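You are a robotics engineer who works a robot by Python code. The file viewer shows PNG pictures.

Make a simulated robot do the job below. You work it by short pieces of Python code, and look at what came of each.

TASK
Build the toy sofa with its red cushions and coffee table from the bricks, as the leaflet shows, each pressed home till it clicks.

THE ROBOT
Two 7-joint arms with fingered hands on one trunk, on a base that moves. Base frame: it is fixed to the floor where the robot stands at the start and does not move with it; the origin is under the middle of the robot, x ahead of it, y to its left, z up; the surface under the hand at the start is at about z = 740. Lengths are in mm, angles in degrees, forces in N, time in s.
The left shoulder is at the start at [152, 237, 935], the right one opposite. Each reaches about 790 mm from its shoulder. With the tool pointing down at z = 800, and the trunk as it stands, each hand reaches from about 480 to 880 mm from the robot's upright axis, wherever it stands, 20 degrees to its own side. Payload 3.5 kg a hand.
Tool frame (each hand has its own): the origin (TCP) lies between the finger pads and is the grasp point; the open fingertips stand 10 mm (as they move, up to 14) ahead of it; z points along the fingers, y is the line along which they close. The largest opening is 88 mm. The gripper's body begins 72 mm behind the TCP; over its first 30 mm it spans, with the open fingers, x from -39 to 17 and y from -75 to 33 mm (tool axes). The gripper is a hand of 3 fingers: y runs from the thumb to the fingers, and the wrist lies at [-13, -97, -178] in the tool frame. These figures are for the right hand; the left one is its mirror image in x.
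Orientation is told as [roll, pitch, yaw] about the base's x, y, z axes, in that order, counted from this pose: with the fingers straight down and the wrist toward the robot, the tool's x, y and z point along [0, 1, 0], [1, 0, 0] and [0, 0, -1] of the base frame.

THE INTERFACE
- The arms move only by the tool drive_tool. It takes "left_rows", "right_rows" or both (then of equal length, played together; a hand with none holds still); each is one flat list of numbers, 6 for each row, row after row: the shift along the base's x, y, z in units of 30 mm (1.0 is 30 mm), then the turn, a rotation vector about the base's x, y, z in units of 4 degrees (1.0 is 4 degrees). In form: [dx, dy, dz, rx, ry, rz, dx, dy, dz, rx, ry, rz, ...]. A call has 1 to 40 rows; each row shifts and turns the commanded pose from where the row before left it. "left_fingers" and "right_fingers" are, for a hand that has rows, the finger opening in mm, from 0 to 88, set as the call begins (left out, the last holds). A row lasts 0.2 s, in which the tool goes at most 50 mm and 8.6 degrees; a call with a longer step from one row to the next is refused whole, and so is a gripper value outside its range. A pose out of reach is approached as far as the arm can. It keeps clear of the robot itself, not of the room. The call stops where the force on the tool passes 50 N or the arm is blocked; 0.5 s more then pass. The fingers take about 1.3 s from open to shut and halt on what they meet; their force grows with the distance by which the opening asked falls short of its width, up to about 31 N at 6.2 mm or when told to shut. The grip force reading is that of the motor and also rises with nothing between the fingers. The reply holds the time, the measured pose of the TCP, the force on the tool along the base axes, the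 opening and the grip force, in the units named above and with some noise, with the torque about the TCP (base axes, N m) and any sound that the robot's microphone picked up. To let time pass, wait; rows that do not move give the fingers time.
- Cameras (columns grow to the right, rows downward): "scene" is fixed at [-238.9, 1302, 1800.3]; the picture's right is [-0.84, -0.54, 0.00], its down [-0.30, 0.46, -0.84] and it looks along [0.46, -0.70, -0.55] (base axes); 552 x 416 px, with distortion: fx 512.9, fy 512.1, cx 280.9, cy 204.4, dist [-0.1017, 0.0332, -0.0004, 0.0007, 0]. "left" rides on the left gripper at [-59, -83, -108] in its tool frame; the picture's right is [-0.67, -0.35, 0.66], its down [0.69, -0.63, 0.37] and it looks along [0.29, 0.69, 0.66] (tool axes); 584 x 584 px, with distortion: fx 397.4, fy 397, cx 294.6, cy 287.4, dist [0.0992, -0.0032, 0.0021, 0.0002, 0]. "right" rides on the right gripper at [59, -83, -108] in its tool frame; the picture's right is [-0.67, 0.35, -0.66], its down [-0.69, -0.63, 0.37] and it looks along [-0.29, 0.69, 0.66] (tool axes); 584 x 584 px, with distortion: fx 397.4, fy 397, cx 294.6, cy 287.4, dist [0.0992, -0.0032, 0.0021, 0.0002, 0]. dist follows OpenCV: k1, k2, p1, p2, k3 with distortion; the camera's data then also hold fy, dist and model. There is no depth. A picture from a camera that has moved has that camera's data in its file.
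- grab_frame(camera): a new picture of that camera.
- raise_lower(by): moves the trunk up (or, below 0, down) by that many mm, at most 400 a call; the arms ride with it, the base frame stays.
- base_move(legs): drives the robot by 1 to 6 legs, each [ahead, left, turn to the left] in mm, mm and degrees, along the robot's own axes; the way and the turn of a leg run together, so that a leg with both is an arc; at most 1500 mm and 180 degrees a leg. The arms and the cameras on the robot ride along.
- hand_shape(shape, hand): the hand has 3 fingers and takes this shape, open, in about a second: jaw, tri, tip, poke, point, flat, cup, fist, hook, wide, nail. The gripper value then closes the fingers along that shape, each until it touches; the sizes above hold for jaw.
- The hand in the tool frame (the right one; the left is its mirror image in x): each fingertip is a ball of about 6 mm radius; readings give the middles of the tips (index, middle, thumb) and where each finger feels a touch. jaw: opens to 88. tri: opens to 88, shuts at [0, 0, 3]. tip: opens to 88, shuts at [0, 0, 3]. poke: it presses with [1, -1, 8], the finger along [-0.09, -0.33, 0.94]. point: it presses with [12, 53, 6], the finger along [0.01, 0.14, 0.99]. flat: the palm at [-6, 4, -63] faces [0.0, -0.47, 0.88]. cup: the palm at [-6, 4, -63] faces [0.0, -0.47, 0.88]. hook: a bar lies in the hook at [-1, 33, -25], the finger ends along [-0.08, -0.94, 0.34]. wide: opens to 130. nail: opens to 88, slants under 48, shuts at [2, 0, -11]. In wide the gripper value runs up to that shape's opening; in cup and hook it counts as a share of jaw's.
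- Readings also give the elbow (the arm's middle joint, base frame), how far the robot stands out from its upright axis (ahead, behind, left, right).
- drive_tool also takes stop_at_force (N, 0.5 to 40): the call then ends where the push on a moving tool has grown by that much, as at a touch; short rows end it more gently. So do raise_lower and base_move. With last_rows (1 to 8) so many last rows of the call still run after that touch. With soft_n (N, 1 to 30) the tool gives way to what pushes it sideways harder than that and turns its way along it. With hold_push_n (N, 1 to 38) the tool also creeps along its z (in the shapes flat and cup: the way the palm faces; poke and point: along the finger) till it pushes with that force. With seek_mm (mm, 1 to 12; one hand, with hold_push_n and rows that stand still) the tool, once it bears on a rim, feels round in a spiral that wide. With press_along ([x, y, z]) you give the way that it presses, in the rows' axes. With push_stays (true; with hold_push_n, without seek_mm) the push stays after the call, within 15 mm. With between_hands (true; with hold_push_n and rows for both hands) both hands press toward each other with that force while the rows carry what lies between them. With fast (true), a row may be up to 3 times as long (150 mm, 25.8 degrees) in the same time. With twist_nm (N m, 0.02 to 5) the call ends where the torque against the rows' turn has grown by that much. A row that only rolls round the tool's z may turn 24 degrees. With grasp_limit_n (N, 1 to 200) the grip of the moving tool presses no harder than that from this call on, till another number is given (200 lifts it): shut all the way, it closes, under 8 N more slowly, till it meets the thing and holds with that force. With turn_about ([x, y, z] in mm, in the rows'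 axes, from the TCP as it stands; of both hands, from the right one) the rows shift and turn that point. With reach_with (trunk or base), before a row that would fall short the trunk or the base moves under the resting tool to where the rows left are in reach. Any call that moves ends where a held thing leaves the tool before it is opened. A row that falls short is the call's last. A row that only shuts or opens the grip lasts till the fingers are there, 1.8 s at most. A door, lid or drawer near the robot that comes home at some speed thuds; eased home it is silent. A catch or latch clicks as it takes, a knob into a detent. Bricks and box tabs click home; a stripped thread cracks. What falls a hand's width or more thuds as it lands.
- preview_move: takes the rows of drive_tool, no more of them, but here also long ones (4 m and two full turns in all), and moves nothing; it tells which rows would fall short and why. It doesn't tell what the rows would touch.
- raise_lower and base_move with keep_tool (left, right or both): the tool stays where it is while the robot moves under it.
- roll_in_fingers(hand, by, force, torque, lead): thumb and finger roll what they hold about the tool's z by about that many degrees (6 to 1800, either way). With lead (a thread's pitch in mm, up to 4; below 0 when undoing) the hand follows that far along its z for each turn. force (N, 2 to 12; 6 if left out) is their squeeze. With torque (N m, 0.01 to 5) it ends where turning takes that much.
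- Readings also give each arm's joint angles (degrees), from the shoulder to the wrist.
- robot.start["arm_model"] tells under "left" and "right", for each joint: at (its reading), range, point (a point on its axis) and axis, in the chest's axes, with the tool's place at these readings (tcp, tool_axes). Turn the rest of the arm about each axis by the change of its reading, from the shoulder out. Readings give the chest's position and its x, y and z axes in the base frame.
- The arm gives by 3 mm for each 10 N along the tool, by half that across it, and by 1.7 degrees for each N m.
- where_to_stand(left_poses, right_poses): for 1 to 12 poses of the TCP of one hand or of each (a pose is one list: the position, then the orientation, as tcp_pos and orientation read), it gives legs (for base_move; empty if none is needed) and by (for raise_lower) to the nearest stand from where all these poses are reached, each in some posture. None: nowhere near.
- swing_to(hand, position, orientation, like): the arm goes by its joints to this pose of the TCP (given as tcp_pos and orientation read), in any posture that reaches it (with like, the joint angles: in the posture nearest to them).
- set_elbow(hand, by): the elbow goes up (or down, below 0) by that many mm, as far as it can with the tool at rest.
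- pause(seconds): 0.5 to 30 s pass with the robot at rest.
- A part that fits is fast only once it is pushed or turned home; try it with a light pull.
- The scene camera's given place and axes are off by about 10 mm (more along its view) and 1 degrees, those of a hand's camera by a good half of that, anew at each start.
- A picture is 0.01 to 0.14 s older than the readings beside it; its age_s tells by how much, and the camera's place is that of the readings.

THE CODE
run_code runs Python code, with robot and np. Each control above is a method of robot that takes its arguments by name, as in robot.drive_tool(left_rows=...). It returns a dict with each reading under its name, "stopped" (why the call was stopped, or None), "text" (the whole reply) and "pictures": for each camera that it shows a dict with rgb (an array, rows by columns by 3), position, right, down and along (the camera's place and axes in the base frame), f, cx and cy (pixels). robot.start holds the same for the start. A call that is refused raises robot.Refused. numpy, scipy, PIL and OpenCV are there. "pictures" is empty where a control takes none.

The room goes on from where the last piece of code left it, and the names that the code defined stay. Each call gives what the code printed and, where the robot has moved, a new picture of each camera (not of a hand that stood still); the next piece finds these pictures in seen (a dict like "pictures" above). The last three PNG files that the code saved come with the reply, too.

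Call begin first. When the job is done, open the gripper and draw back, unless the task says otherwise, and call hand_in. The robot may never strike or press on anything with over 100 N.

Request:
begin()

```text
The code runs in /workdir/runs/start0.
t: 0.0
left_tcp_pos: [463.6, 313.7, 984.1]
left_orientation: [-0.1, 0.2, 0.2]
left_force: [-0.3, -0.3, 0.6]
left_torque: [-0.02, 0.01, 0.0]
left_grip_width: 87.4
left_gripper_force: 0.1
left_shape: jaw
left_fingertips: [[-5.2, 49.5, 2.1], [9.4, 51.2, 3.3], [0.1, -49.8, 1.8]]
left_joint angles: [64.5, 135.9, -12.7, 124.6, 137.9, -73.6, 59.0]
left_elbow: [118.1, 467.5, 1129.0]
right_tcp_pos: [560.1, -129.5, 1021.7]
right_orientation: [0.0, 0.2, -0.1]
right_force: [-0.3, 0.2, -0.1]
right_torque: [0.02, 0.02, -0.02]
right_grip_width: 87.7
right_gripper_force: 0.2
right_shape: jaw
right_fingertips: [[4.5, 49.0, 2.1], [-9.2, 49.8, 2.9], [0.2, -49.8, 0.6]]
right_joint angles: [141.1, 70.4, -73.3, 106.5, -126.9, 113.2, -149.5]
right_elbow: [358.7, -397.1, 1110.4]
trunk travel left (down, up): [-50.0, 405.0]
robot x, y, heading: [-2.7, -3.7, -0.1]
stands out: [625.0, 247.0, 546.0, 458.0]
chest position: [99.2, -0.4, 946.7]
chest axes: [[0.9082, -0.0002, -0.4186], [0.0, 1.0, -0.0006], [0.4186, 0.0005, 0.9082]]
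at 0 s; pictures: scene, right, left
```

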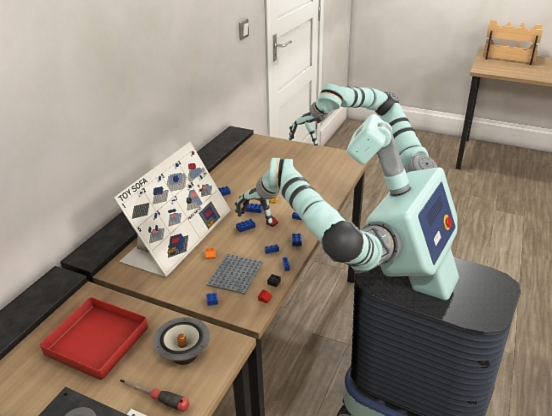

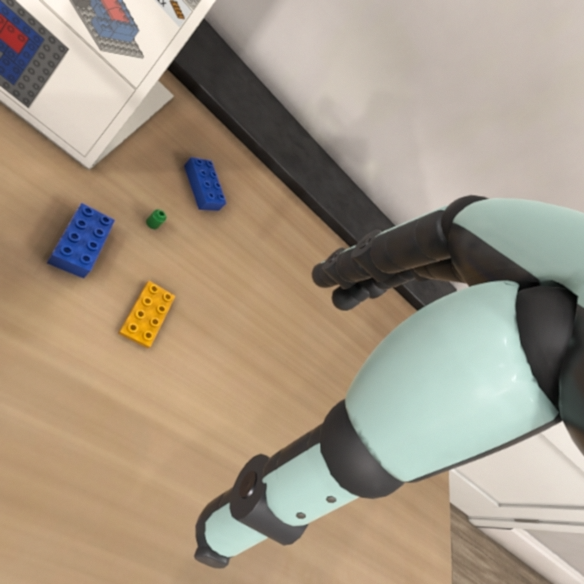

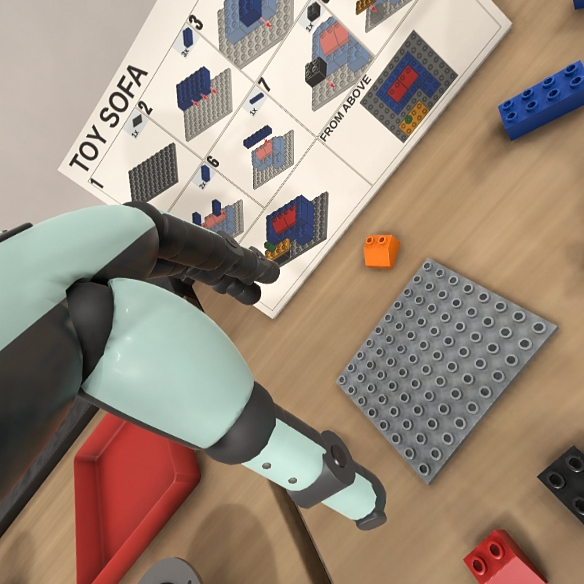

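```python
import numpy as np, cv2, json, time
from PIL import Image
print(robot.start.keys())
for k,v in robot.start['pictures'].items():
    print(k, {a:(b if a!='rgb' else b.shape) for a,b in v.items()})
print(robot.start['arm_model'])
print([m for m in dir(robot) if not m.startswith('_')])
im=robot.start['pictures']['scene']['rgb']
Image.fromarray(im[130:330,100:340]).resize((1200,1000),Image.LANCZOS).save('s.png')
im=robot.start['pictures']['left']['rgb']
Image.fromarray(im[0:330,40:520]).resize((1440,990),Image.LANCZOS).save('l.png')
```

```text
dict_keys(['stopped', 'text', 't', 'left_tcp_pos', 'left_orientation', 'left_force', 'left_torque', 'left_grip_width', 'left_gripper_force', 'left_shape', 'left_fingertips', 'left_joint angles', 'left_elbow', 'right_tcp_pos', 'right_orientation', 'right_force', 'right_torque', 'right_grip_width', 'right_gripper_force', 'right_shape', 'right_fingertips', 'right_joint angles', 'right_elbow', 'trunk travel left (down, up)', 'robot x, y, heading', 'stands out', 'chest position', 'chest axes', 'pictures', 'arm_model'])
scene {'position': array([-238.9, 1302. , 1800.3]), 'right': array([-0.8392, -0.5439,  0.    ]), 'down': array([-0.2974,  0.4589, -0.8372]), 'along': array([ 0.4553, -0.7026, -0.5469]), 'f': 512.9, 'cx': 280.9, 'cy': 204.4, 'fy': 512.1, 'dist': array([-0.1017,  0.0332, -0.0004,  0.0007,  0.    ]), 'model': 'radial', 'age_s': 0.038, 'rgb': (416, 552, 3)}
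right {'position': array([ 477.4,  -71.1, 1128.9]), 'right': array([ 0.351 , -0.6685,  0.6557]), 'down': array([-0.6289, -0.6871, -0.3638]), 'along': array([ 0.6937, -0.2847, -0.6617]), 'f': 397.4, 'cx': 294.6, 'cy': 287.4, 'fy': 397.0, 'dist': array([ 0.0992, -0.0032,  0.0021,  0.0002,  0.    ]), 'model': 'radial', 'age_s': 0.043, 'rgb': (584, 584, 3)}
left {'position': array([ 381.9,  253.8, 1092.4]), 'right': array([-0.3484, -0.6706, -0.6549]), 'down': array([-0.6301,  0.6848, -0.3661]), 'along': array([ 0.694 ,  0.2851, -0.6611]), 'f': 397.4, 'cx': 294.6, 'cy': 287.4, 'fy': 397.0, 'dist': array([ 0.0992, -0.0032,  0.0021,  0.0002,  0.    ]), 'model': 'radial', 'age_s': 0.045, 'rgb': (584, 584, 3)}
{'left': {'at': [64.46, 135.88, -12.75, 124.61, 137.92, -73.64, 59.05], 'range': [[-66.0, 170.0], [-23.0, 147.0], [-147.0, 147.0], [2.0, 144.0], [-164.0, 164.0], [-164.0, 164.0], [-172.0, 172.0]], 'point': [[35.4, 172.5, 0.0], [53.3, 236.5, 10.9], [14.0, 306.7, 52.0], [-60.7, 466.5, 171.0], [5.8, 432.3, 231.1], [148.6, 325.0, 308.0], [197.1, 325.0, 282.1]], 'axis': [[0.0015, -0.9552, -0.296], [0.4273, -0.267, 0.8638], [0.4354, -0.7765, -0.4554], [0.6785, 0.6156, -0.4008], [-0.7342, 0.5517, -0.3956], [-0.7904, -0.4462, -0.4197], [-0.8824, -0.0006, 0.4706]], 'slides': [False, False, False, False, False, False, False], 'tcp': [311.4, 312.4, 187.5], 'tool_axes': [[-0.0009, 1.0, -0.0004], [0.9068, 0.001, 0.4215], [0.4215, 0.0001, -0.9068]]}, 'right': {'at': [141.06, 70.43, -73.26, 106.55, -126.86, 113.2, -149.55], 'range': [[-66.0, 170.0], [-23.0, 147.0], [-147.0, 147.0], [2.0, 144.0], [-164.0, 164.0], [-164.0, 164.0], [-172.0, 172.0]], 'point': [[35.5, -173.5, -0.2], [47.9, -230.5, 33.6], [81.6, -287.2, 95.3], [167.7, -397.2, 255.9], [192.8, -323.7, 312.2], [219.7, -144.1, 381.6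], [268.2, -144.1, 355.7]], 'axis': [[-0.0011, -0.9555, 0.295], [0.7806, -0.1852, -0.597], [0.3732, -0.6281, 0.6828], [-0.8919, -0.0403, 0.4504], [0.1386, 0.9238, 0.357], [0.2344, 0.7468, -0.6224], [0.8823, 0.0006, -0.4707]], 'slides': [False, False, False, False, False, False, False], 'tcp': [382.5, -131.3, 261.1], 'tool_axes': [[-0.0005, 1.0, 0.0003], [0.9069, 0.0003, 0.4214], [0.4214, 0.0005, -0.9069]]}}
['Refused', 'start']
at 0 s; pictures: s.png, l.png
```

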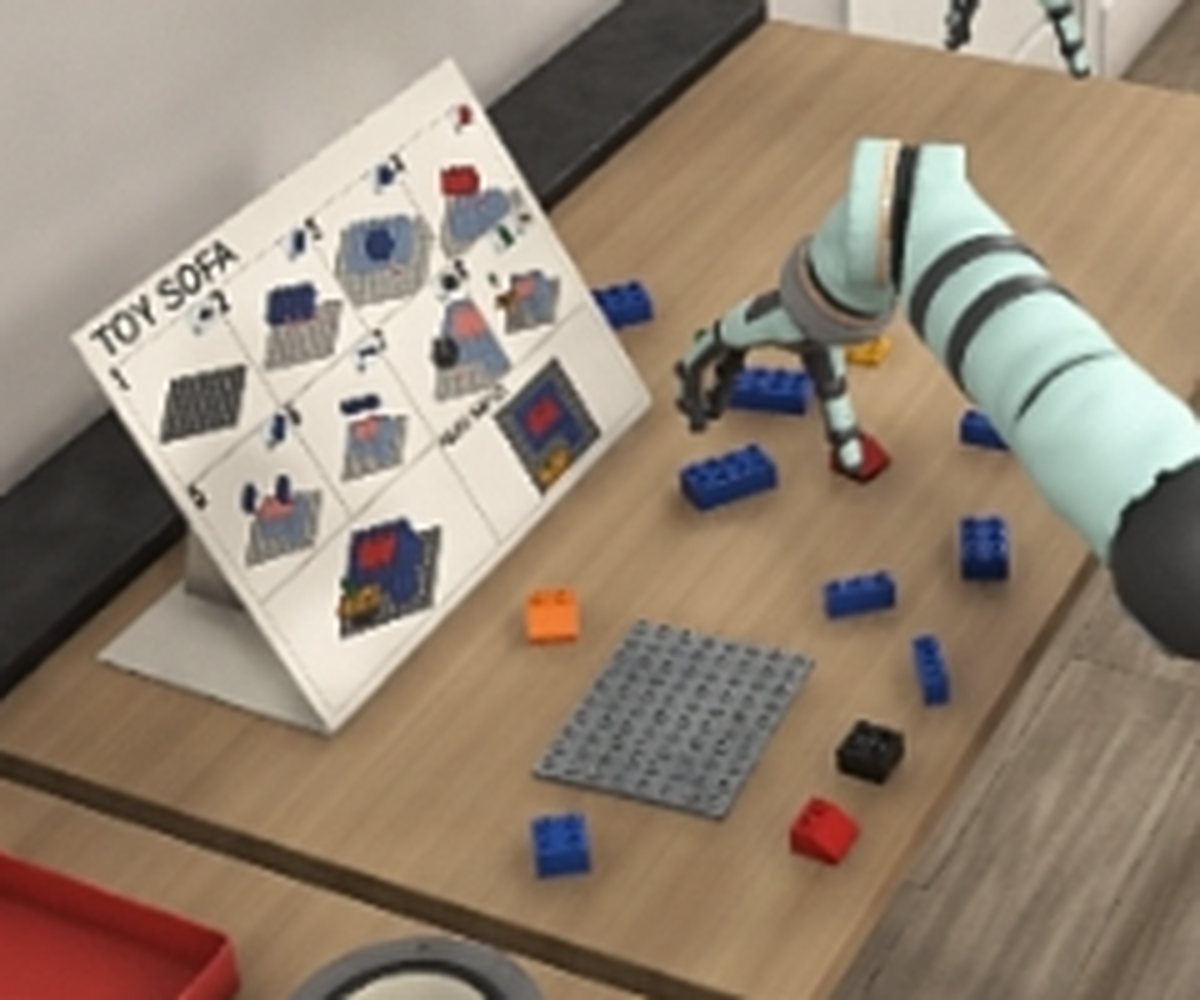

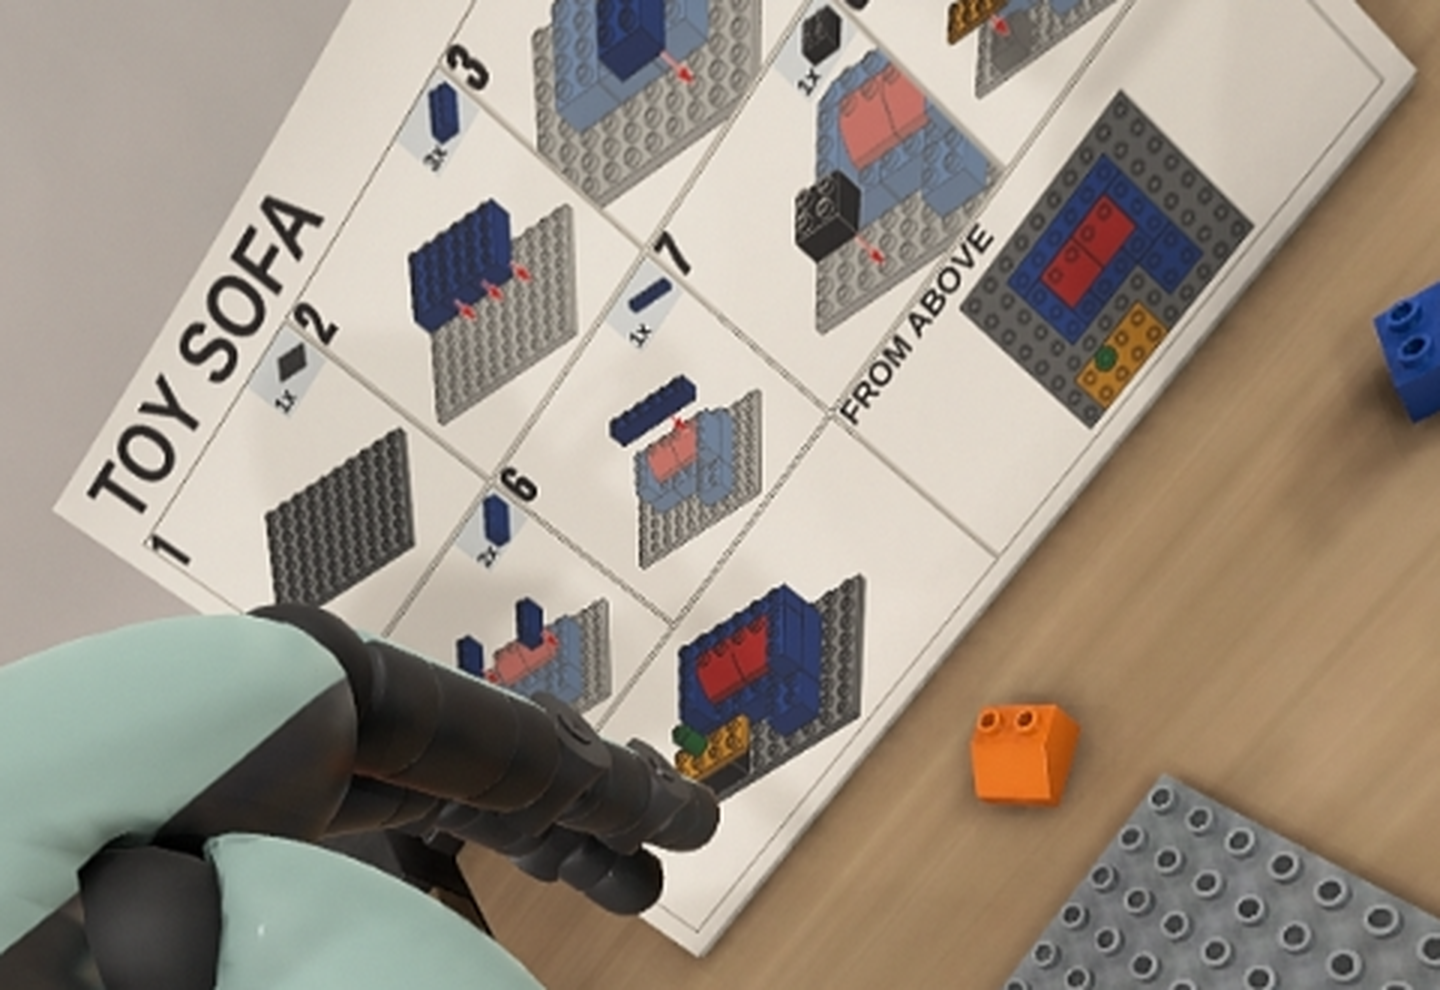

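```python
from scipy.spatial.transform import Rotation as Rot
import pickle, os
R0=np.array([[0,1,0],[1,0,0],[0,0,-1.]]).T
def ori2R(o): return Rot.from_euler('xyz',o,degrees=True).as_matrix()@R0
def R2ori(R): return Rot.from_matrix(R@R0.T).as_euler('xyz',degrees=True)
def Kof(p): return np.array([[p['f'],0,p['cx']],[0,p['fy'],p['cy']],[0,0,1.]])
def camR(p):
    M=np.array([p['right'],p['down'],p['along']]).T
    u,s,vt=np.linalg.svd(M); return u@vt
def rays(p,uv):
    uv=np.array(uv,float).reshape(-1,1,2)
    n=cv2.undistortPointsIter(uv,Kof(p),np.array(p['dist']),None,None,(cv2.TERM_CRITERIA_COUNT|cv2.TERM_CRITERIA_EPS,50,1e-9)).reshape(-1,2)
    d=np.c_[n,np.ones(len(n))]@camR(p).T
    return d/np.linalg.norm(d,axis=1)[:,None]
def onz(p,uv,z):
    d=rays(p,uv); o=np.array(p['position'])
    return o+d*((z-o[2])/d[:,2])[:,None]
def proj(p,P):
    P=np.array(P,float).reshape(-1,3)
    c=(P-np.array(p['position']))@camR(p)
    zc=np.maximum(c[:,2],1e-3)
    x=c[:,0]/zc;y=c[:,1]/zc
    k1,k2,p1,p2,k3=p['dist']; r2=x*x+y*y
    r2c=np.minimum(r2,3.0)
    f=1+k1*r2c+k2*r2c**2+k3*r2c**3
    xd=x*f+2*p1*x*y+p2*(r2+2*x*x); yd=y*f+p1*(r2+2*y*y)+2*p2*x*y
    return np.c_[p['f']*xd+p['cx'],p['fy']*yd+p['cy']]
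def tri(obs):
    A=np.zeros((3,3));b=np.zeros(3)
    for p,uv in obs:
        d=rays(p,uv)[0];M=np.eye(3)-np.outer(d,d);A+=M;b+=M@np.array(p['position'])
    X=np.linalg.solve(A,b)
    return X,[np.round(proj(p,X)[0]-np.array(uv),1) for p,uv in obs]
def planeview(p,O,U,V,w,h,s):
    # O = top-left point, U,V unit vectors of picture's right/down; s px per mm
    W=int(w*s);H=int(h*s)
    uu,vv=np.meshgrid((np.arange(W)+.5)/s,(np.arange(H)+.5)/s)
    P=np.array(O)+uu[...,None]*np.array(U)+vv[...,None]*np.array(V)
    m=proj(p,P.reshape(-1,3)).reshape(H,W,2).astype(np.float32)
    return cv2.remap(p['rgb'],m[...,0],m[...,1],cv2.INTER_CUBIC,borderMode=cv2.BORDER_CONSTANT)
def topview(p,x0,x1,y0,y1,z,s,grid=50):
    im=planeview(p,[x1,y1,z],[0,-1,0],[-1,0,0],y1-y0,x1-x0,s).copy()
    if grid:
        for x in np.arange(np.ceil(x0/grid)*grid,x1,grid):
            v=int((x1-x)*s); cv2.line(im,(0,v),(12,v),(255,255,0),1); cv2.putText(im,str(int(x)),(14,v+4),0,0.4,(255,255,0),1)
        for y in np.arange(np.ceil(y0/grid)*grid,y1,grid):
            u=int((y1-y)*s); cv2.line(im,(u,0),(u,12),(255,255,0),1); cv2.putText(im,str(int(y)),(u-12,24),0,0.4,(255,255,0),1)
    return im
def save(im,n): Image.fromarray(im).save(n)
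S=robot.start['pictures']
save(topview(S['scene'],300,950,-350,600,740,1.2),'a.png')
print(tri([(S['scene'],(166,276)),(S['left'],(273,318))]))
print(tri([(S['scene'],(230,210)),(S['left'],(511,23)),(S['right'],(89,167))]))
print(tri([(S['scene'],(114.5,197)),(S['left'],(58,170))]))
print(onz(S['left'],[(428,258),(557,327),(430,484),(337,380)],745))
```

```text
(array([747.54023897, 462.97205926, 722.84152602]), [array([-1.3, -1.8]), array([3.3, 3.7])])
(array([801.78370348,  40.42235244, 727.0437543 ]), [array([ 1.6, -3. ]), array([-6.6, 19.1]), array([5.7, 0.9])])
(array([888.93543762, 485.13153468, 994.57518782]), [array([-0.3, -4.5]), array([ 8.3, 11. ])])
[[636.71985553 258.77368945 745.        ]
 [511.06572795 230.2951053  745.        ]
 [473.86364952 383.1647066  745.        ]
 [599.80076871 412.56825128 745.        ]]
at 0 s; pictures: a.png
```

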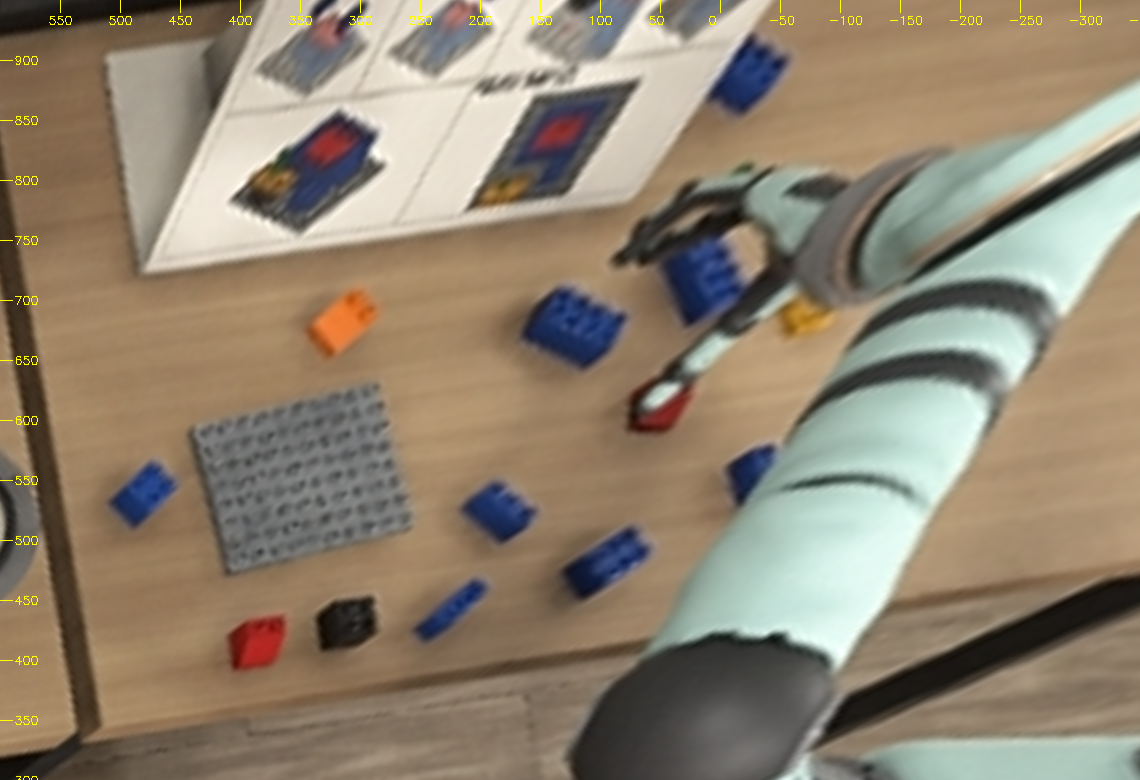

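```python
ST=dict(robot.start)
LOG=[]
def upd(r):
    for k,v in r.items():
        if k!='pictures': ST[k]=v
    return r
def pose(h): return np.array(ST[h+'_tcp_pos'],float), ori2R(ST[h+'_orientation'])
def mkrows(dp,rv,step=25,rstep=6,n=None):
    if n is None: n=int(max(1,np.ceil(np.linalg.norm(dp)/step),np.ceil(np.linalg.norm(rv)/rstep)))
    return [list(np.r_[np.array(dp)/30/n,np.array(rv)/4/n])]*n
def flat(rows): return [float(x) for r in rows for x in r]
def rows_to(h,pos=None,ori=None,step=25,rstep=6):
    p,R=pose(h)
    dp=np.zeros(3) if pos is None else np.array(pos,float)-p
    if ori is None: rv=np.zeros(3)
    else:
        Rt=ori2R(ori) if np.ndim(ori)==1 else ori
        rv=Rot.from_matrix(Rt@R.T).as_rotvec(degrees=True)
    return mkrows(dp,rv,step,rstep)
def brief(h,r=None):
    r=r or ST
    print(h,'t',r['t'],'pos',r[h+'_tcp_pos'],'ori',r[h+'_orientation'],'F',r[h+'_force'],'w',r[h+'_grip_width'],'gf',r[h+'_gripper_force'],'stop:',r['stopped'], *[f'{k}={r[k]}' for k in r if 'sound' in k or 'heard' in k])
def drive(h,rows,fingers=None,quiet=False,**kw):
    a={h+'_rows':flat(rows)}
    if fingers is not None: a[h+'_fingers']=float(fingers)
    r=upd(robot.drive_tool(**a,**kw))
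    if not quiet or r['stopped']: brief(h,r)
    return r
def move(h,pos=None,ori=None,fingers=None,step=25,rstep=6,quiet=False,**kw):
    rows=rows_to(h,pos,ori,step,rstep)
    while len(rows)>40:
        r=drive(h,rows[:40],fingers,True,**kw); rows=rows[40:]
        if r['stopped']: return r
    return drive(h,rows,fingers,quiet,**kw)
def preview(h,pos,ori):
    r=robot.preview_move(**{h+'_rows':flat(rows_to(h,pos,ori,40,8))}); print(r['text']); return r
def grab(c):
    r=robot.grab_frame(camera=c); return r['pictures'][c]
preview('left',[660,275,950],[0,-15,-10])
r=move('left',[660,275,950],[0,-15,-10])
print(r['text']); print(r.keys(), r['pictures'].keys())
```

```text
every row is in reach
left fingertips at the last pose, as now bent (base frame): [[706.0, 262.0, 962.0], [710.0, 275.0, 961.0], [613.0, 283.0, 937.0]]
left t 2.3 pos [661.4, 275.7, 949.3] ori [0.3, -14.8, -10.1] F [0.1, 0.6, 0.6] w 87.4 gf 0.0 stop: None
t: 2.3
left_tcp_pos: [661.4, 275.7, 949.3]
left_orientation: [0.3, -14.8, -10.1]
left_force: [0.1, 0.6, 0.6]
left_torque: [0.0, 0.04, -0.02]
left_grip_width: 87.4
left_gripper_force: 0.0
left_shape: jaw
left_fingertips: [[-5.2, 49.5, 2.1], [9.4, 51.2, 3.3], [0.1, -49.8, 1.8]]
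left_joint angles: [-4.2, 138.4, 33.1, 97.7, 112.2, -38.0, 45.9]
left_elbow: [261.4, 427.5, 1130.0]
right_tcp_pos: [560.3, -129.9, 1021.3]
right_orientation: [-0.1, 0.2, -0.1]
right_force: [0.3, -0.2, -0.9]
right_torque: [-0.03, 0.03, -0.01]
right_grip_width: 87.8
right_gripper_force: 0.0
right_shape: jaw
right_fingertips: [[4.5, 49.0, 2.1], [-9.2, 49.8, 2.9], [0.2, -49.8, 0.6]]
right_joint angles: [141.0, 70.5, -73.3, 106.7, -126.9, 113.2, -149.5]
right_elbow: [360.6, -399.6, 1109.2]
left joints allow a turn about the tool's z of: [80.0, -60.0]
trunk travel left (down, up): [-50.0, 405.0]
robot x, y, heading: [-2.7, -3.7, -0.1]
stands out: [722.0, 247.0, 507.0, 458.0]
chest position: [100.6, 0.5, 948.6]
chest axes: [[0.9082, -0.0001, -0.4186], [-0.0001, 1.0, -0.0003], [0.4186, 0.0003, 0.9082]]
dict_keys(['stopped', 'text', 't', 'left_tcp_pos', 'left_orientation', 'left_force', 'left_torque', 'left_grip_width', 'left_gripper_force', 'left_shape', 'left_fingertips', 'left_joint angles', 'left_elbow', 'right_tcp_pos', 'right_orientation', 'right_force', 'right_torque', 'right_grip_width', 'right_gripper_force', 'right_shape', 'right_fingertips', 'right_joint angles', 'right_elbow', "left joints allow a turn about the tool's z of", 'trunk travel left (down, up)', 'robot x, y, heading', 'stands out', 'chest position', 'chest axes', 'pictures']) dict_keys([])
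at 2 s; pictures: scene, left
```

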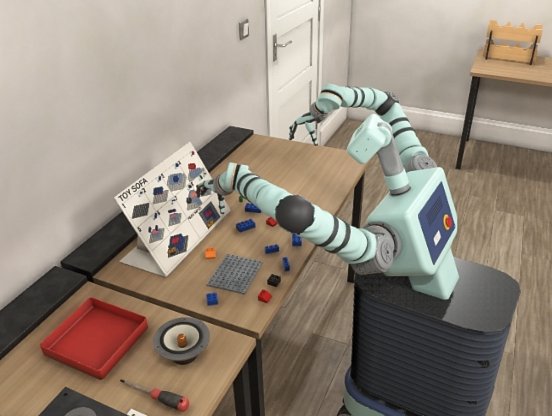

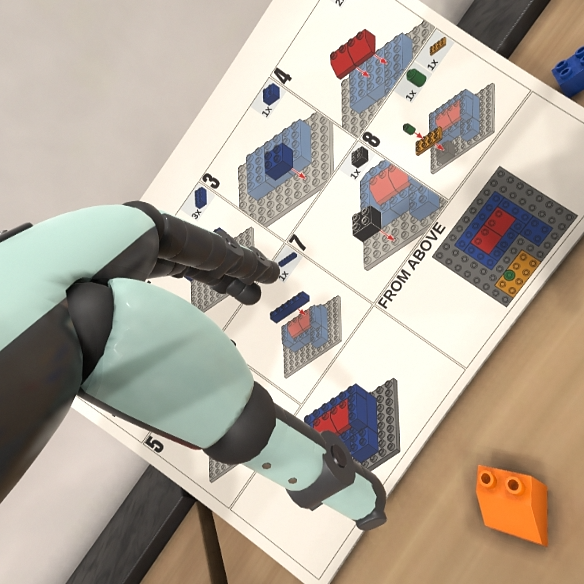

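```python
L0=S['left'];L1=seen['left']
sift=cv2.SIFT_create(4000,contrastThreshold=0.02)
def match(a,b):
    ga=cv2.cvtColor(a['rgb'],cv2.COLOR_RGB2GRAY);gb=cv2.cvtColor(b['rgb'],cv2.COLOR_RGB2GRAY)
    ka,da=sift.detectAndCompute(ga,None);kb,db=sift.detectAndCompute(gb,None)
    m=cv2.BFMatcher().knnMatch(da,db,k=2)
    return [(ka[x.queryIdx].pt,kb[x.trainIdx].pt) for x,y in m if x.distance<0.75*y.distance]
pts=[]
for a,b in match(L0,L1):
    if np.hypot(a[0]-b[0],a[1]-b[1])<5: continue
    X,e=tri([(L0,a),(L1,b)])
    if np.abs(e).max()<5 and X[2]>750 and X[0]>700: pts.append(X)
pts=np.array(pts);print(len(pts))
for it in range(4):
    c=pts.mean(0);u,s,vt=np.linalg.svd(pts-c);n=vt[2];d=(pts-c)@n
    print(c,n,d.std());pts=pts[np.abs(d)<2.2*d.std()]
if n[0]>0:n=-n
LN=n;LC=c
LU=np.cross([0,0,1],n);LU/=np.linalg.norm(LU);LV=np.cross(LU,n)
if LV[2]>0:LV=-LV
print(LU,LV)
save(planeview(L1,LC-LU*250-LV*200,LU,LV,500,380,2.6),'a.png')
```

```text
118
[815.31350652 210.31538365 859.02875707] [ 0.38215862  0.45244212 -0.80576108] 44.4041775999454
[812.62915079 209.7648257  858.77871613] [-0.72014981 -0.07263284  0.69000633] 24.964724383174868
[810.75767271 210.16944667 858.05607841] [-0.76178987 -0.03964771  0.64660981] 18.28576682300192
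[806.08548477 210.80999242 854.23387461] [-0.79346676 -0.03276006  0.60773126] 13.557262671214925
[ 0.0412521  -0.99914877  0.        ] [-0.60721394 -0.02507019 -0.79414276]
at 2 s; pictures: a.png
```

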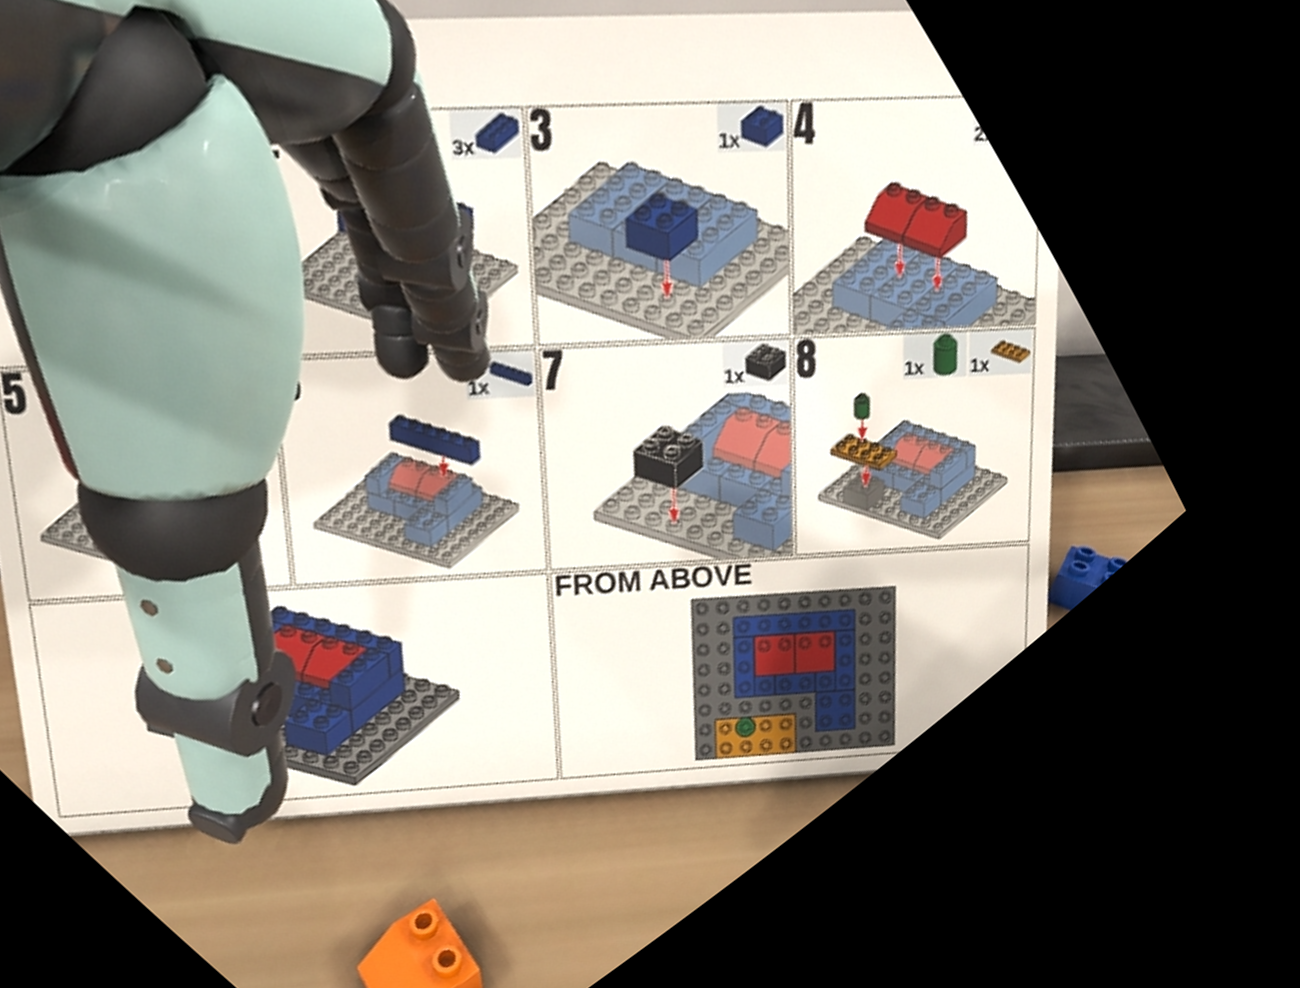

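```python
pts=[]
for a,b in match(L0,L1):
    if np.hypot(a[0]-b[0],a[1]-b[1])<5: continue
    X,e=tri([(L0,a),(L1,b)])
    if np.abs(e).max()<5 and X[2]>750 and X[0]>700: pts.append(X)
pts=np.array(pts);best=None
rng=np.random.default_rng(0)
for i in range(500):
    q=pts[rng.choice(len(pts),3,replace=False)];n=np.cross(q[1]-q[0],q[2]-q[0])
    if np.linalg.norm(n)<1e-6: continue
    n/=np.linalg.norm(n);inl=np.abs((pts-q[0])@n)<2.5
    if best is None or inl.sum()>best.sum():best=inl
q=pts[best];c=q.mean(0);n=np.linalg.svd(q-c)[2][2]
if n[0]>0:n=-n
LN=n;LC=c;print(best.sum(),c,n)
LU=np.cross([0,0,1],n);LU/=np.linalg.norm(LU);LV=np.cross(LU,n)
if LV[2]>0:LV=-LV
LP=[]
for pos in ([700,440,940],[725,290,955],[690,230,880]):
    print('dist',(np.array(pos)-LC)@LN)
    r=move('left',pos,[0,-18,-10])
    LP.append(grab('left'))
save(planeview(LP[0],LC-LU*260-LV*170,LU,LV,300,300,4),'a.png')
save(planeview(LP[1],LC-LU*80-LV*170,LU,LV,280,220,5),'b.png')
save(planeview(LP[2],LC-LU*80-LV*60,LU,LV,280,200,5),'c.png')
```

```text
42 [785.72481162 172.18269336 818.25369647] [-0.90038003 -0.10105909  0.42320547]
dist 101.64323561843062
left t 4.2 pos [699.7, 439.7, 939.8] ori [-0.3, -18.4, -10.0] F [0.1, 0.8, 0.3] w 87.4 gf 0.1 stop: None
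dist 100.64068066304512
left t 6.7 pos [722.8, 290.5, 956.8] ori [0.2, -18.0, -10.0] F [-0.5, -0.5, -0.1] w 87.4 gf 0.0 stop: None
dist 106.47711717252777
left t 8.2 pos [691.5, 228.7, 879.4] ori [-0.3, -17.8, -10.3] F [-0.6, 0.1, 0.9] w 87.4 gf 0.1 stop: None
at 8 s; pictures: scene, left, a.png, b.png, c.png
```

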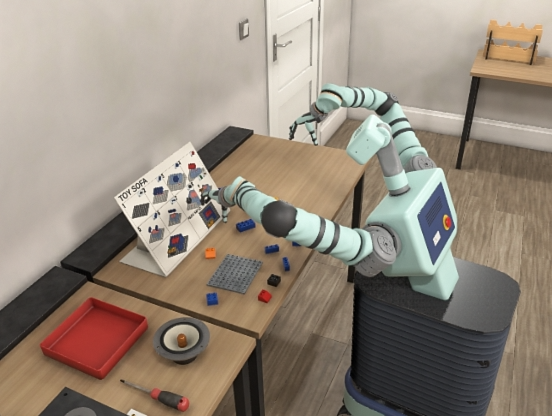

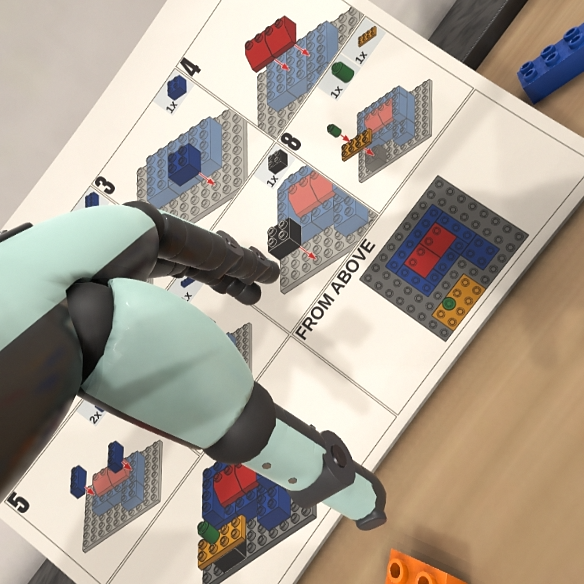

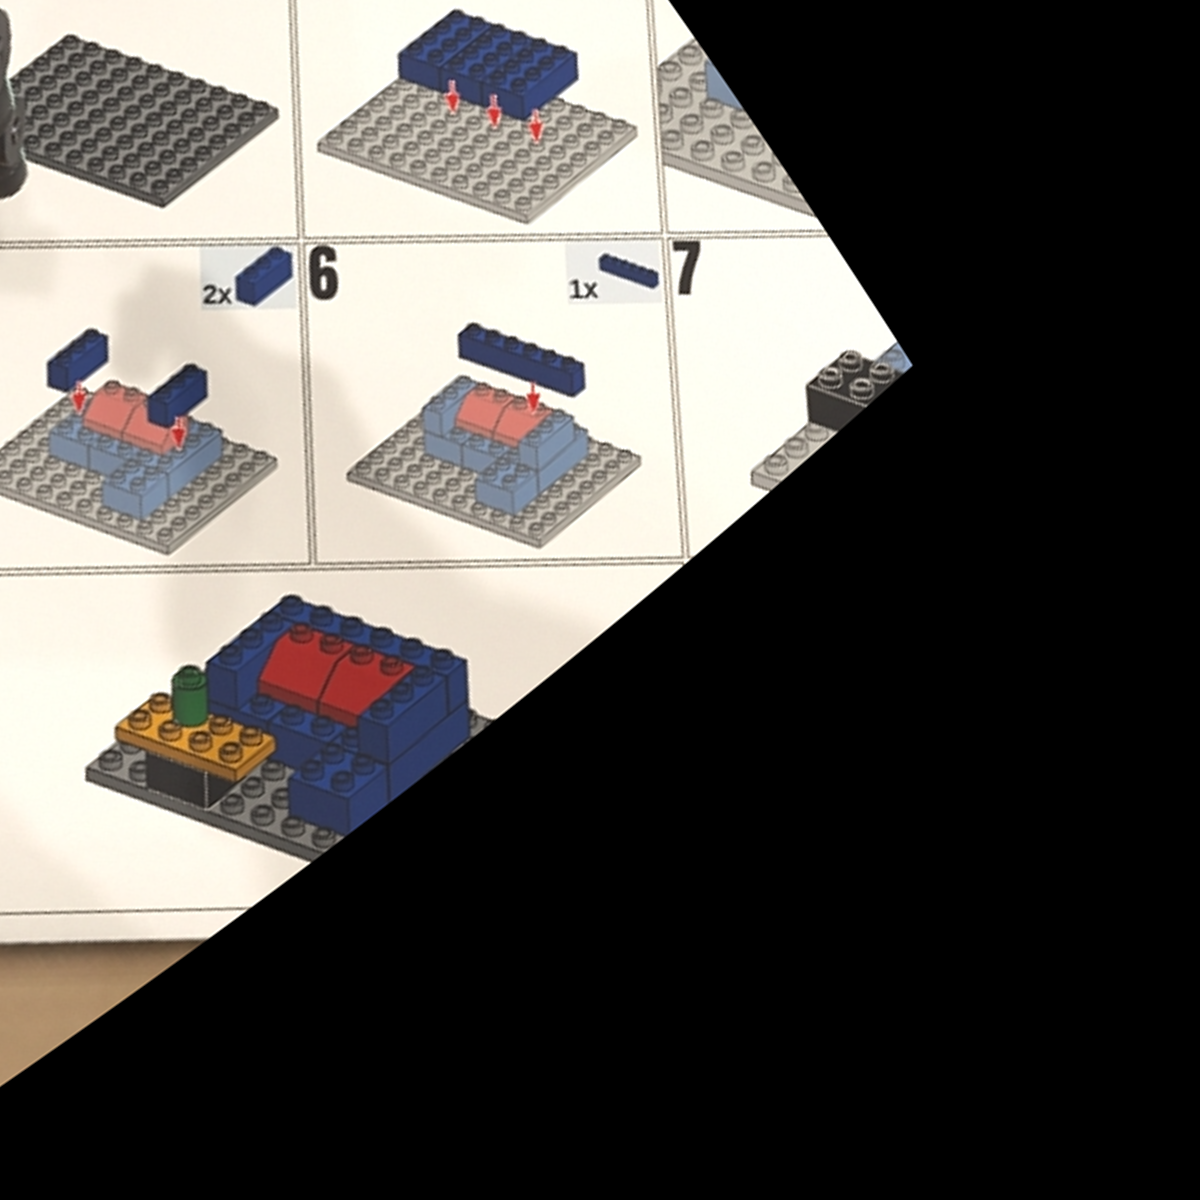

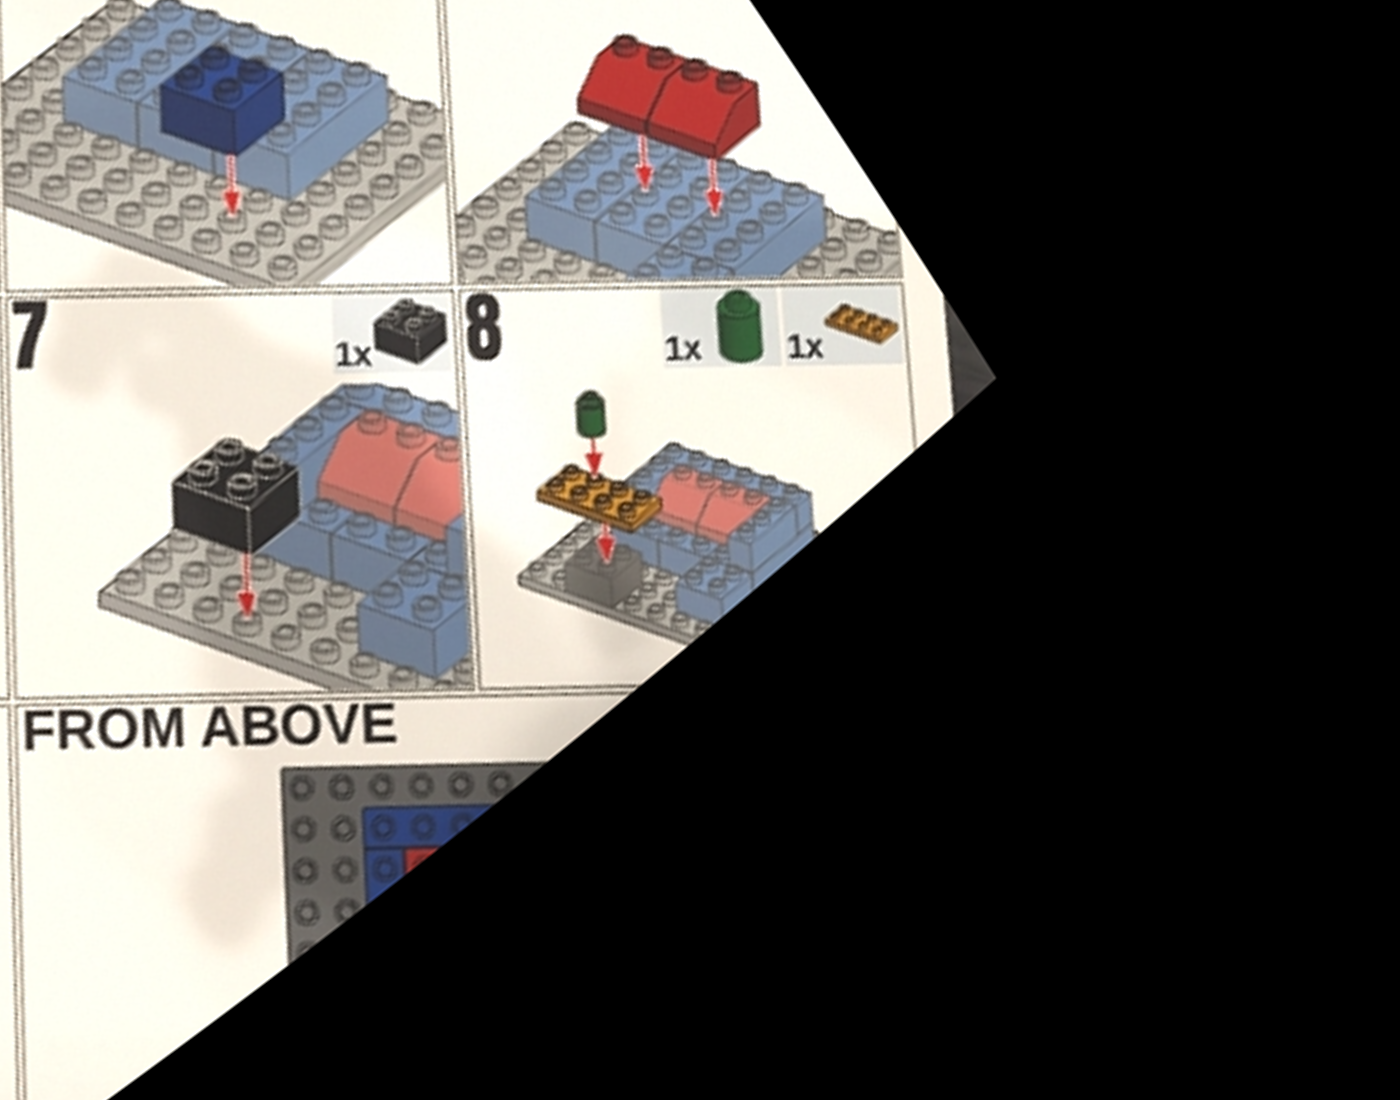

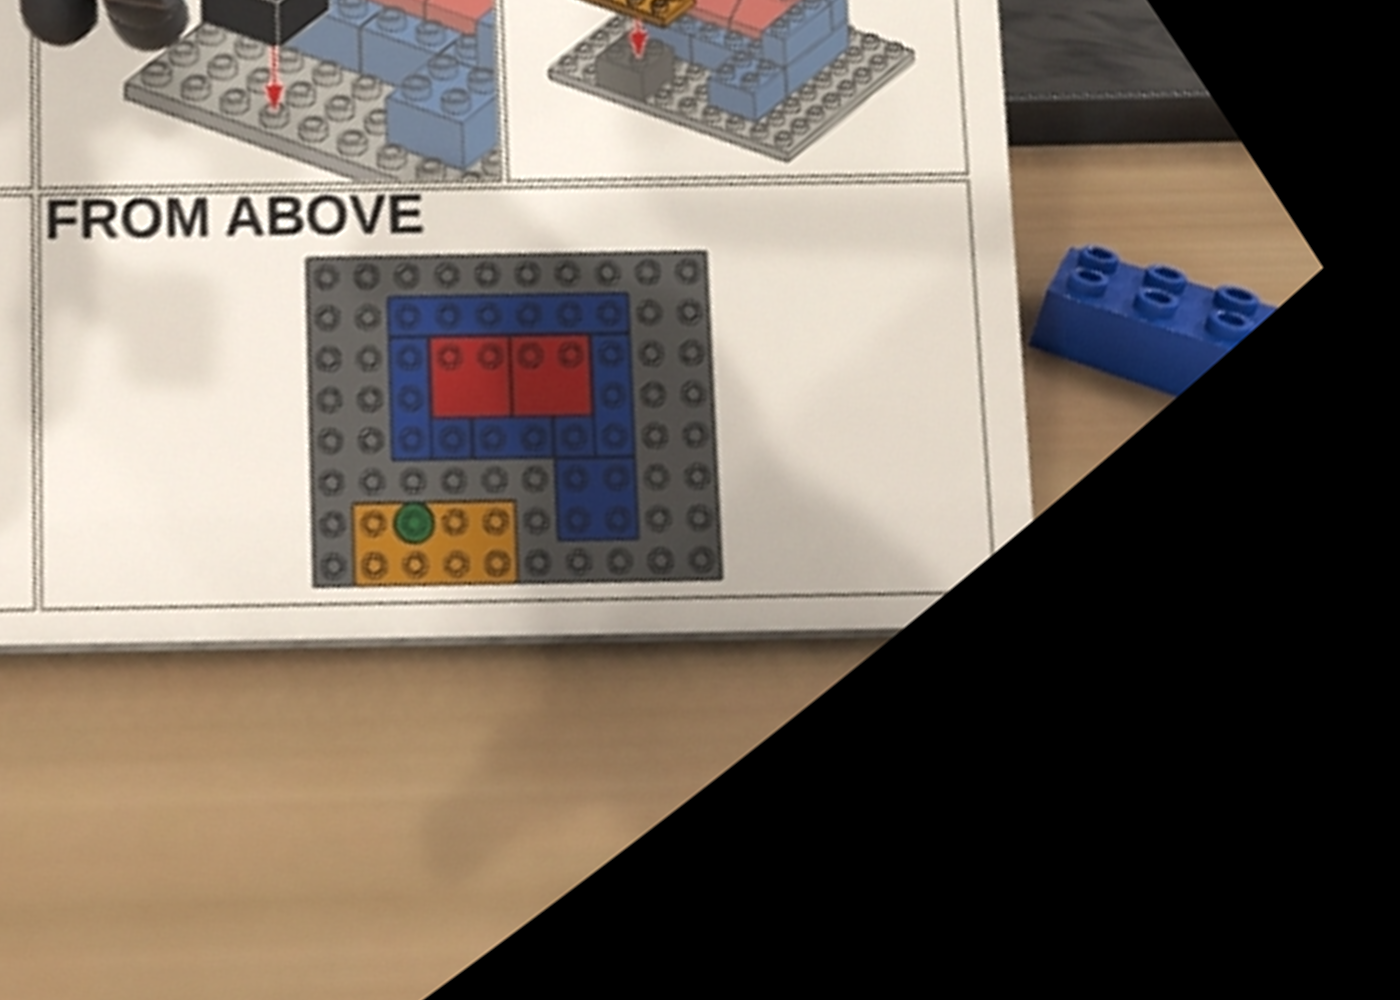

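```python
move('left',[600,300,920],[0,0,0])
SV=[]
for pos,ori in (([520,330,900],[0,10,0]),([430,460,900],[0,20,0]),([420,300,900],[0,20,0]),([440,180,900],[0,20,0])):
    move('left',pos,ori); SV.append(grab('left'))
def mosaic(ims,n=2):
    while len(ims)%n: ims=ims+[np.zeros_like(ims[0])]
    return np.vstack([np.hstack(ims[i:i+n]) for i in range(0,len(ims),n)])
save(mosaic([p['rgb'] for p in SV]),'a.png')
```

```text
left t 9.7 pos [599.9, 299.5, 920.1] ori [0.2, -0.4, 0.2] F [0.0, 0.0, -0.3] w 87.4 gf 0.1 stop: None
left t 11.0 pos [519.3, 330.3, 901.3] ori [-0.1, 9.9, -0.2] F [-0.2, 0.9, -0.4] w 87.4 gf 0.0 stop: None
left t 12.9 pos [428.0, 460.2, 899.3] ori [0.2, 20.1, -0.1] F [0.7, 0.3, -0.5] w 87.4 gf 0.0 stop: None
left t 14.8 pos [419.4, 300.2, 898.9] ori [0.0, 20.4, 0.3] F [-0.1, 0.9, 0.8] w 87.4 gf 0.1 stop: None
left t 16.8 pos [443.4, 180.4, 902.5] ori [0.0, 20.0, -0.2] F [-0.4, -0.3, -0.2] w 87.4 gf 0.0 stop: None
at 17 s; pictures: scene, left, a.png
```

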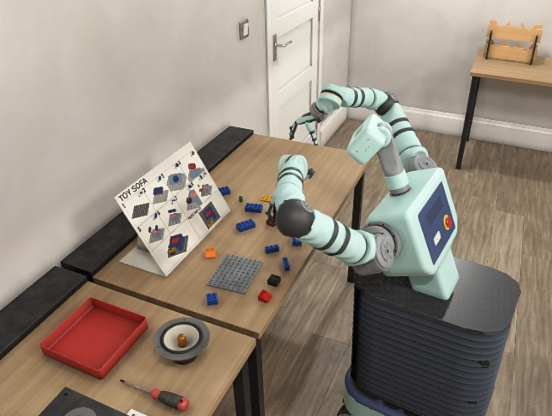

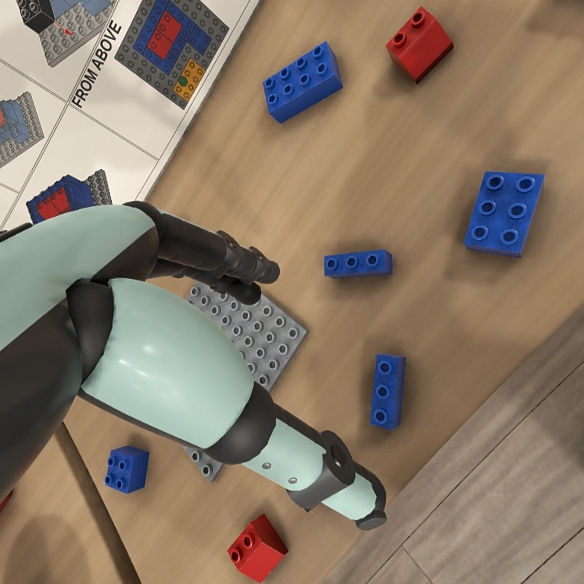

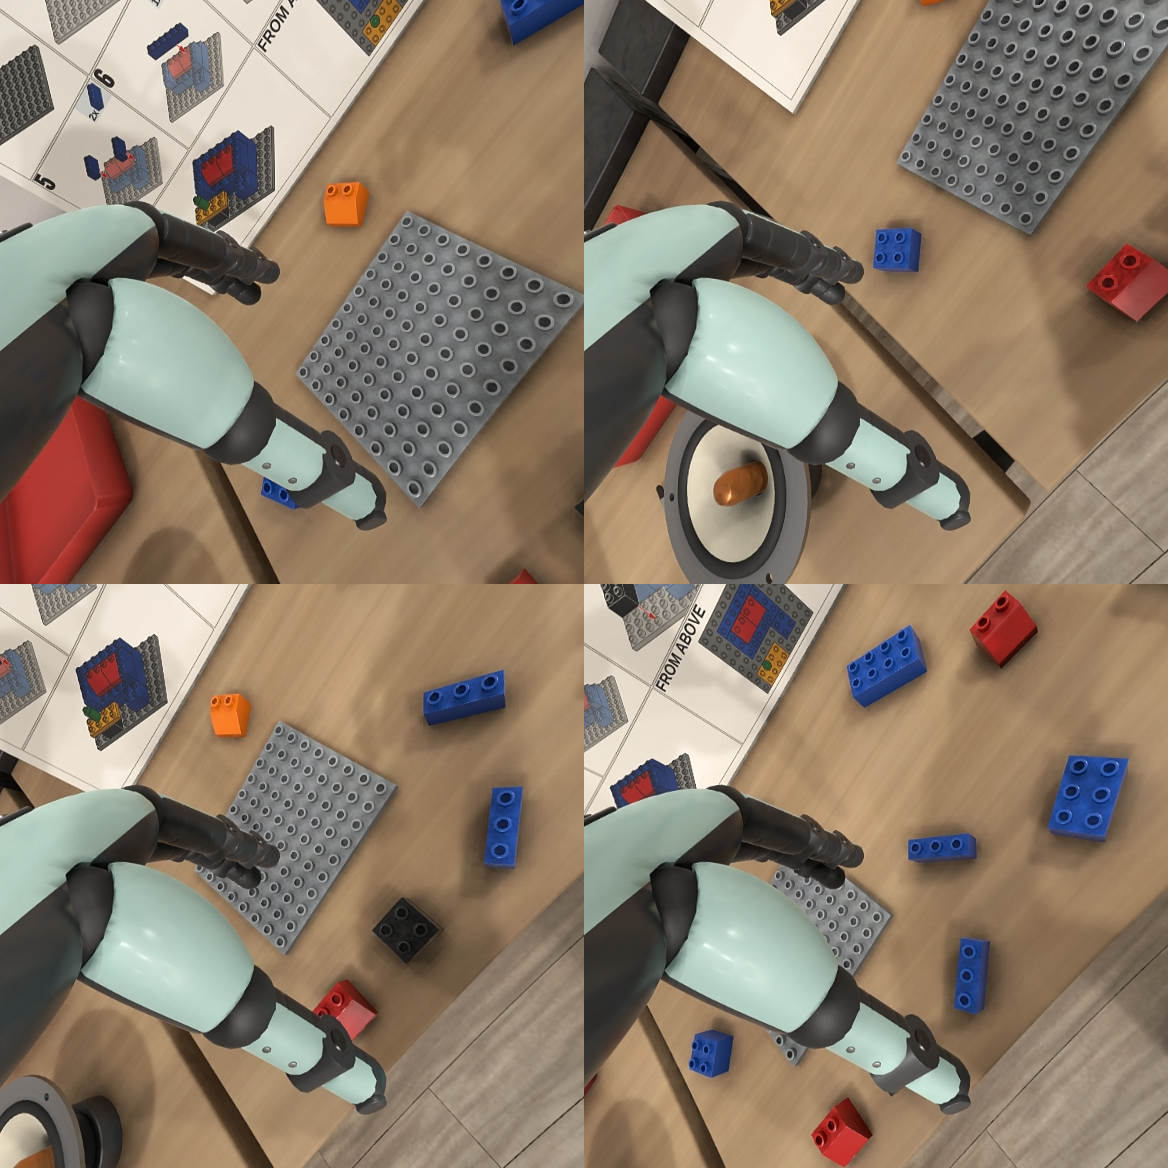

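```python
move('left',[480,400,950],[0,0,0])
SR=[]
for pos,ori in (([470,-130,920],[0,20,0]),([640,-130,920],[0,10,0]),([560,-20,920],[0,15,0]),([480,-280,940],[0,15,0])):
    move('right',pos,ori); SR.append(grab('right'))
save(mosaic([p['rgb'] for p in SR]),'a.png')
sc=grab('scene')
save(topview(sc,300,1000,-550,600,740,1.1),'b.png')
```

```text
left t 19.8 pos [479.0, 400.6, 949.1] ori [0.1, 0.2, 0.0] F [0.1, 0.4, 0.0] w 87.4 gf 0.1 stop: None
right t 22.1 pos [468.5, -129.5, 921.2] ori [0.3, 19.8, 0.1] F [-1.4, 0.7, -0.1] w 87.8 gf 0.0 stop: None
right t 24.0 pos [639.8, -131.3, 919.7] ori [-0.2, 10.1, 0.0] F [0.5, 0.6, -0.2] w 87.8 gf 0.1 stop: None
right t 25.7 pos [560.2, -20.4, 920.2] ori [-0.1, 15.0, -0.1] F [0.6, -0.1, 0.6] w 87.8 gf 0.0 stop: None
right t 28.3 pos [480.3, -279.2, 941.4] ori [0.1, 15.0, 0.0] F [-0.3, -0.1, -0.4] w 87.8 gf 0.0 stop: None
at 28 s; pictures: scene, right, left, a.png, b.png
```

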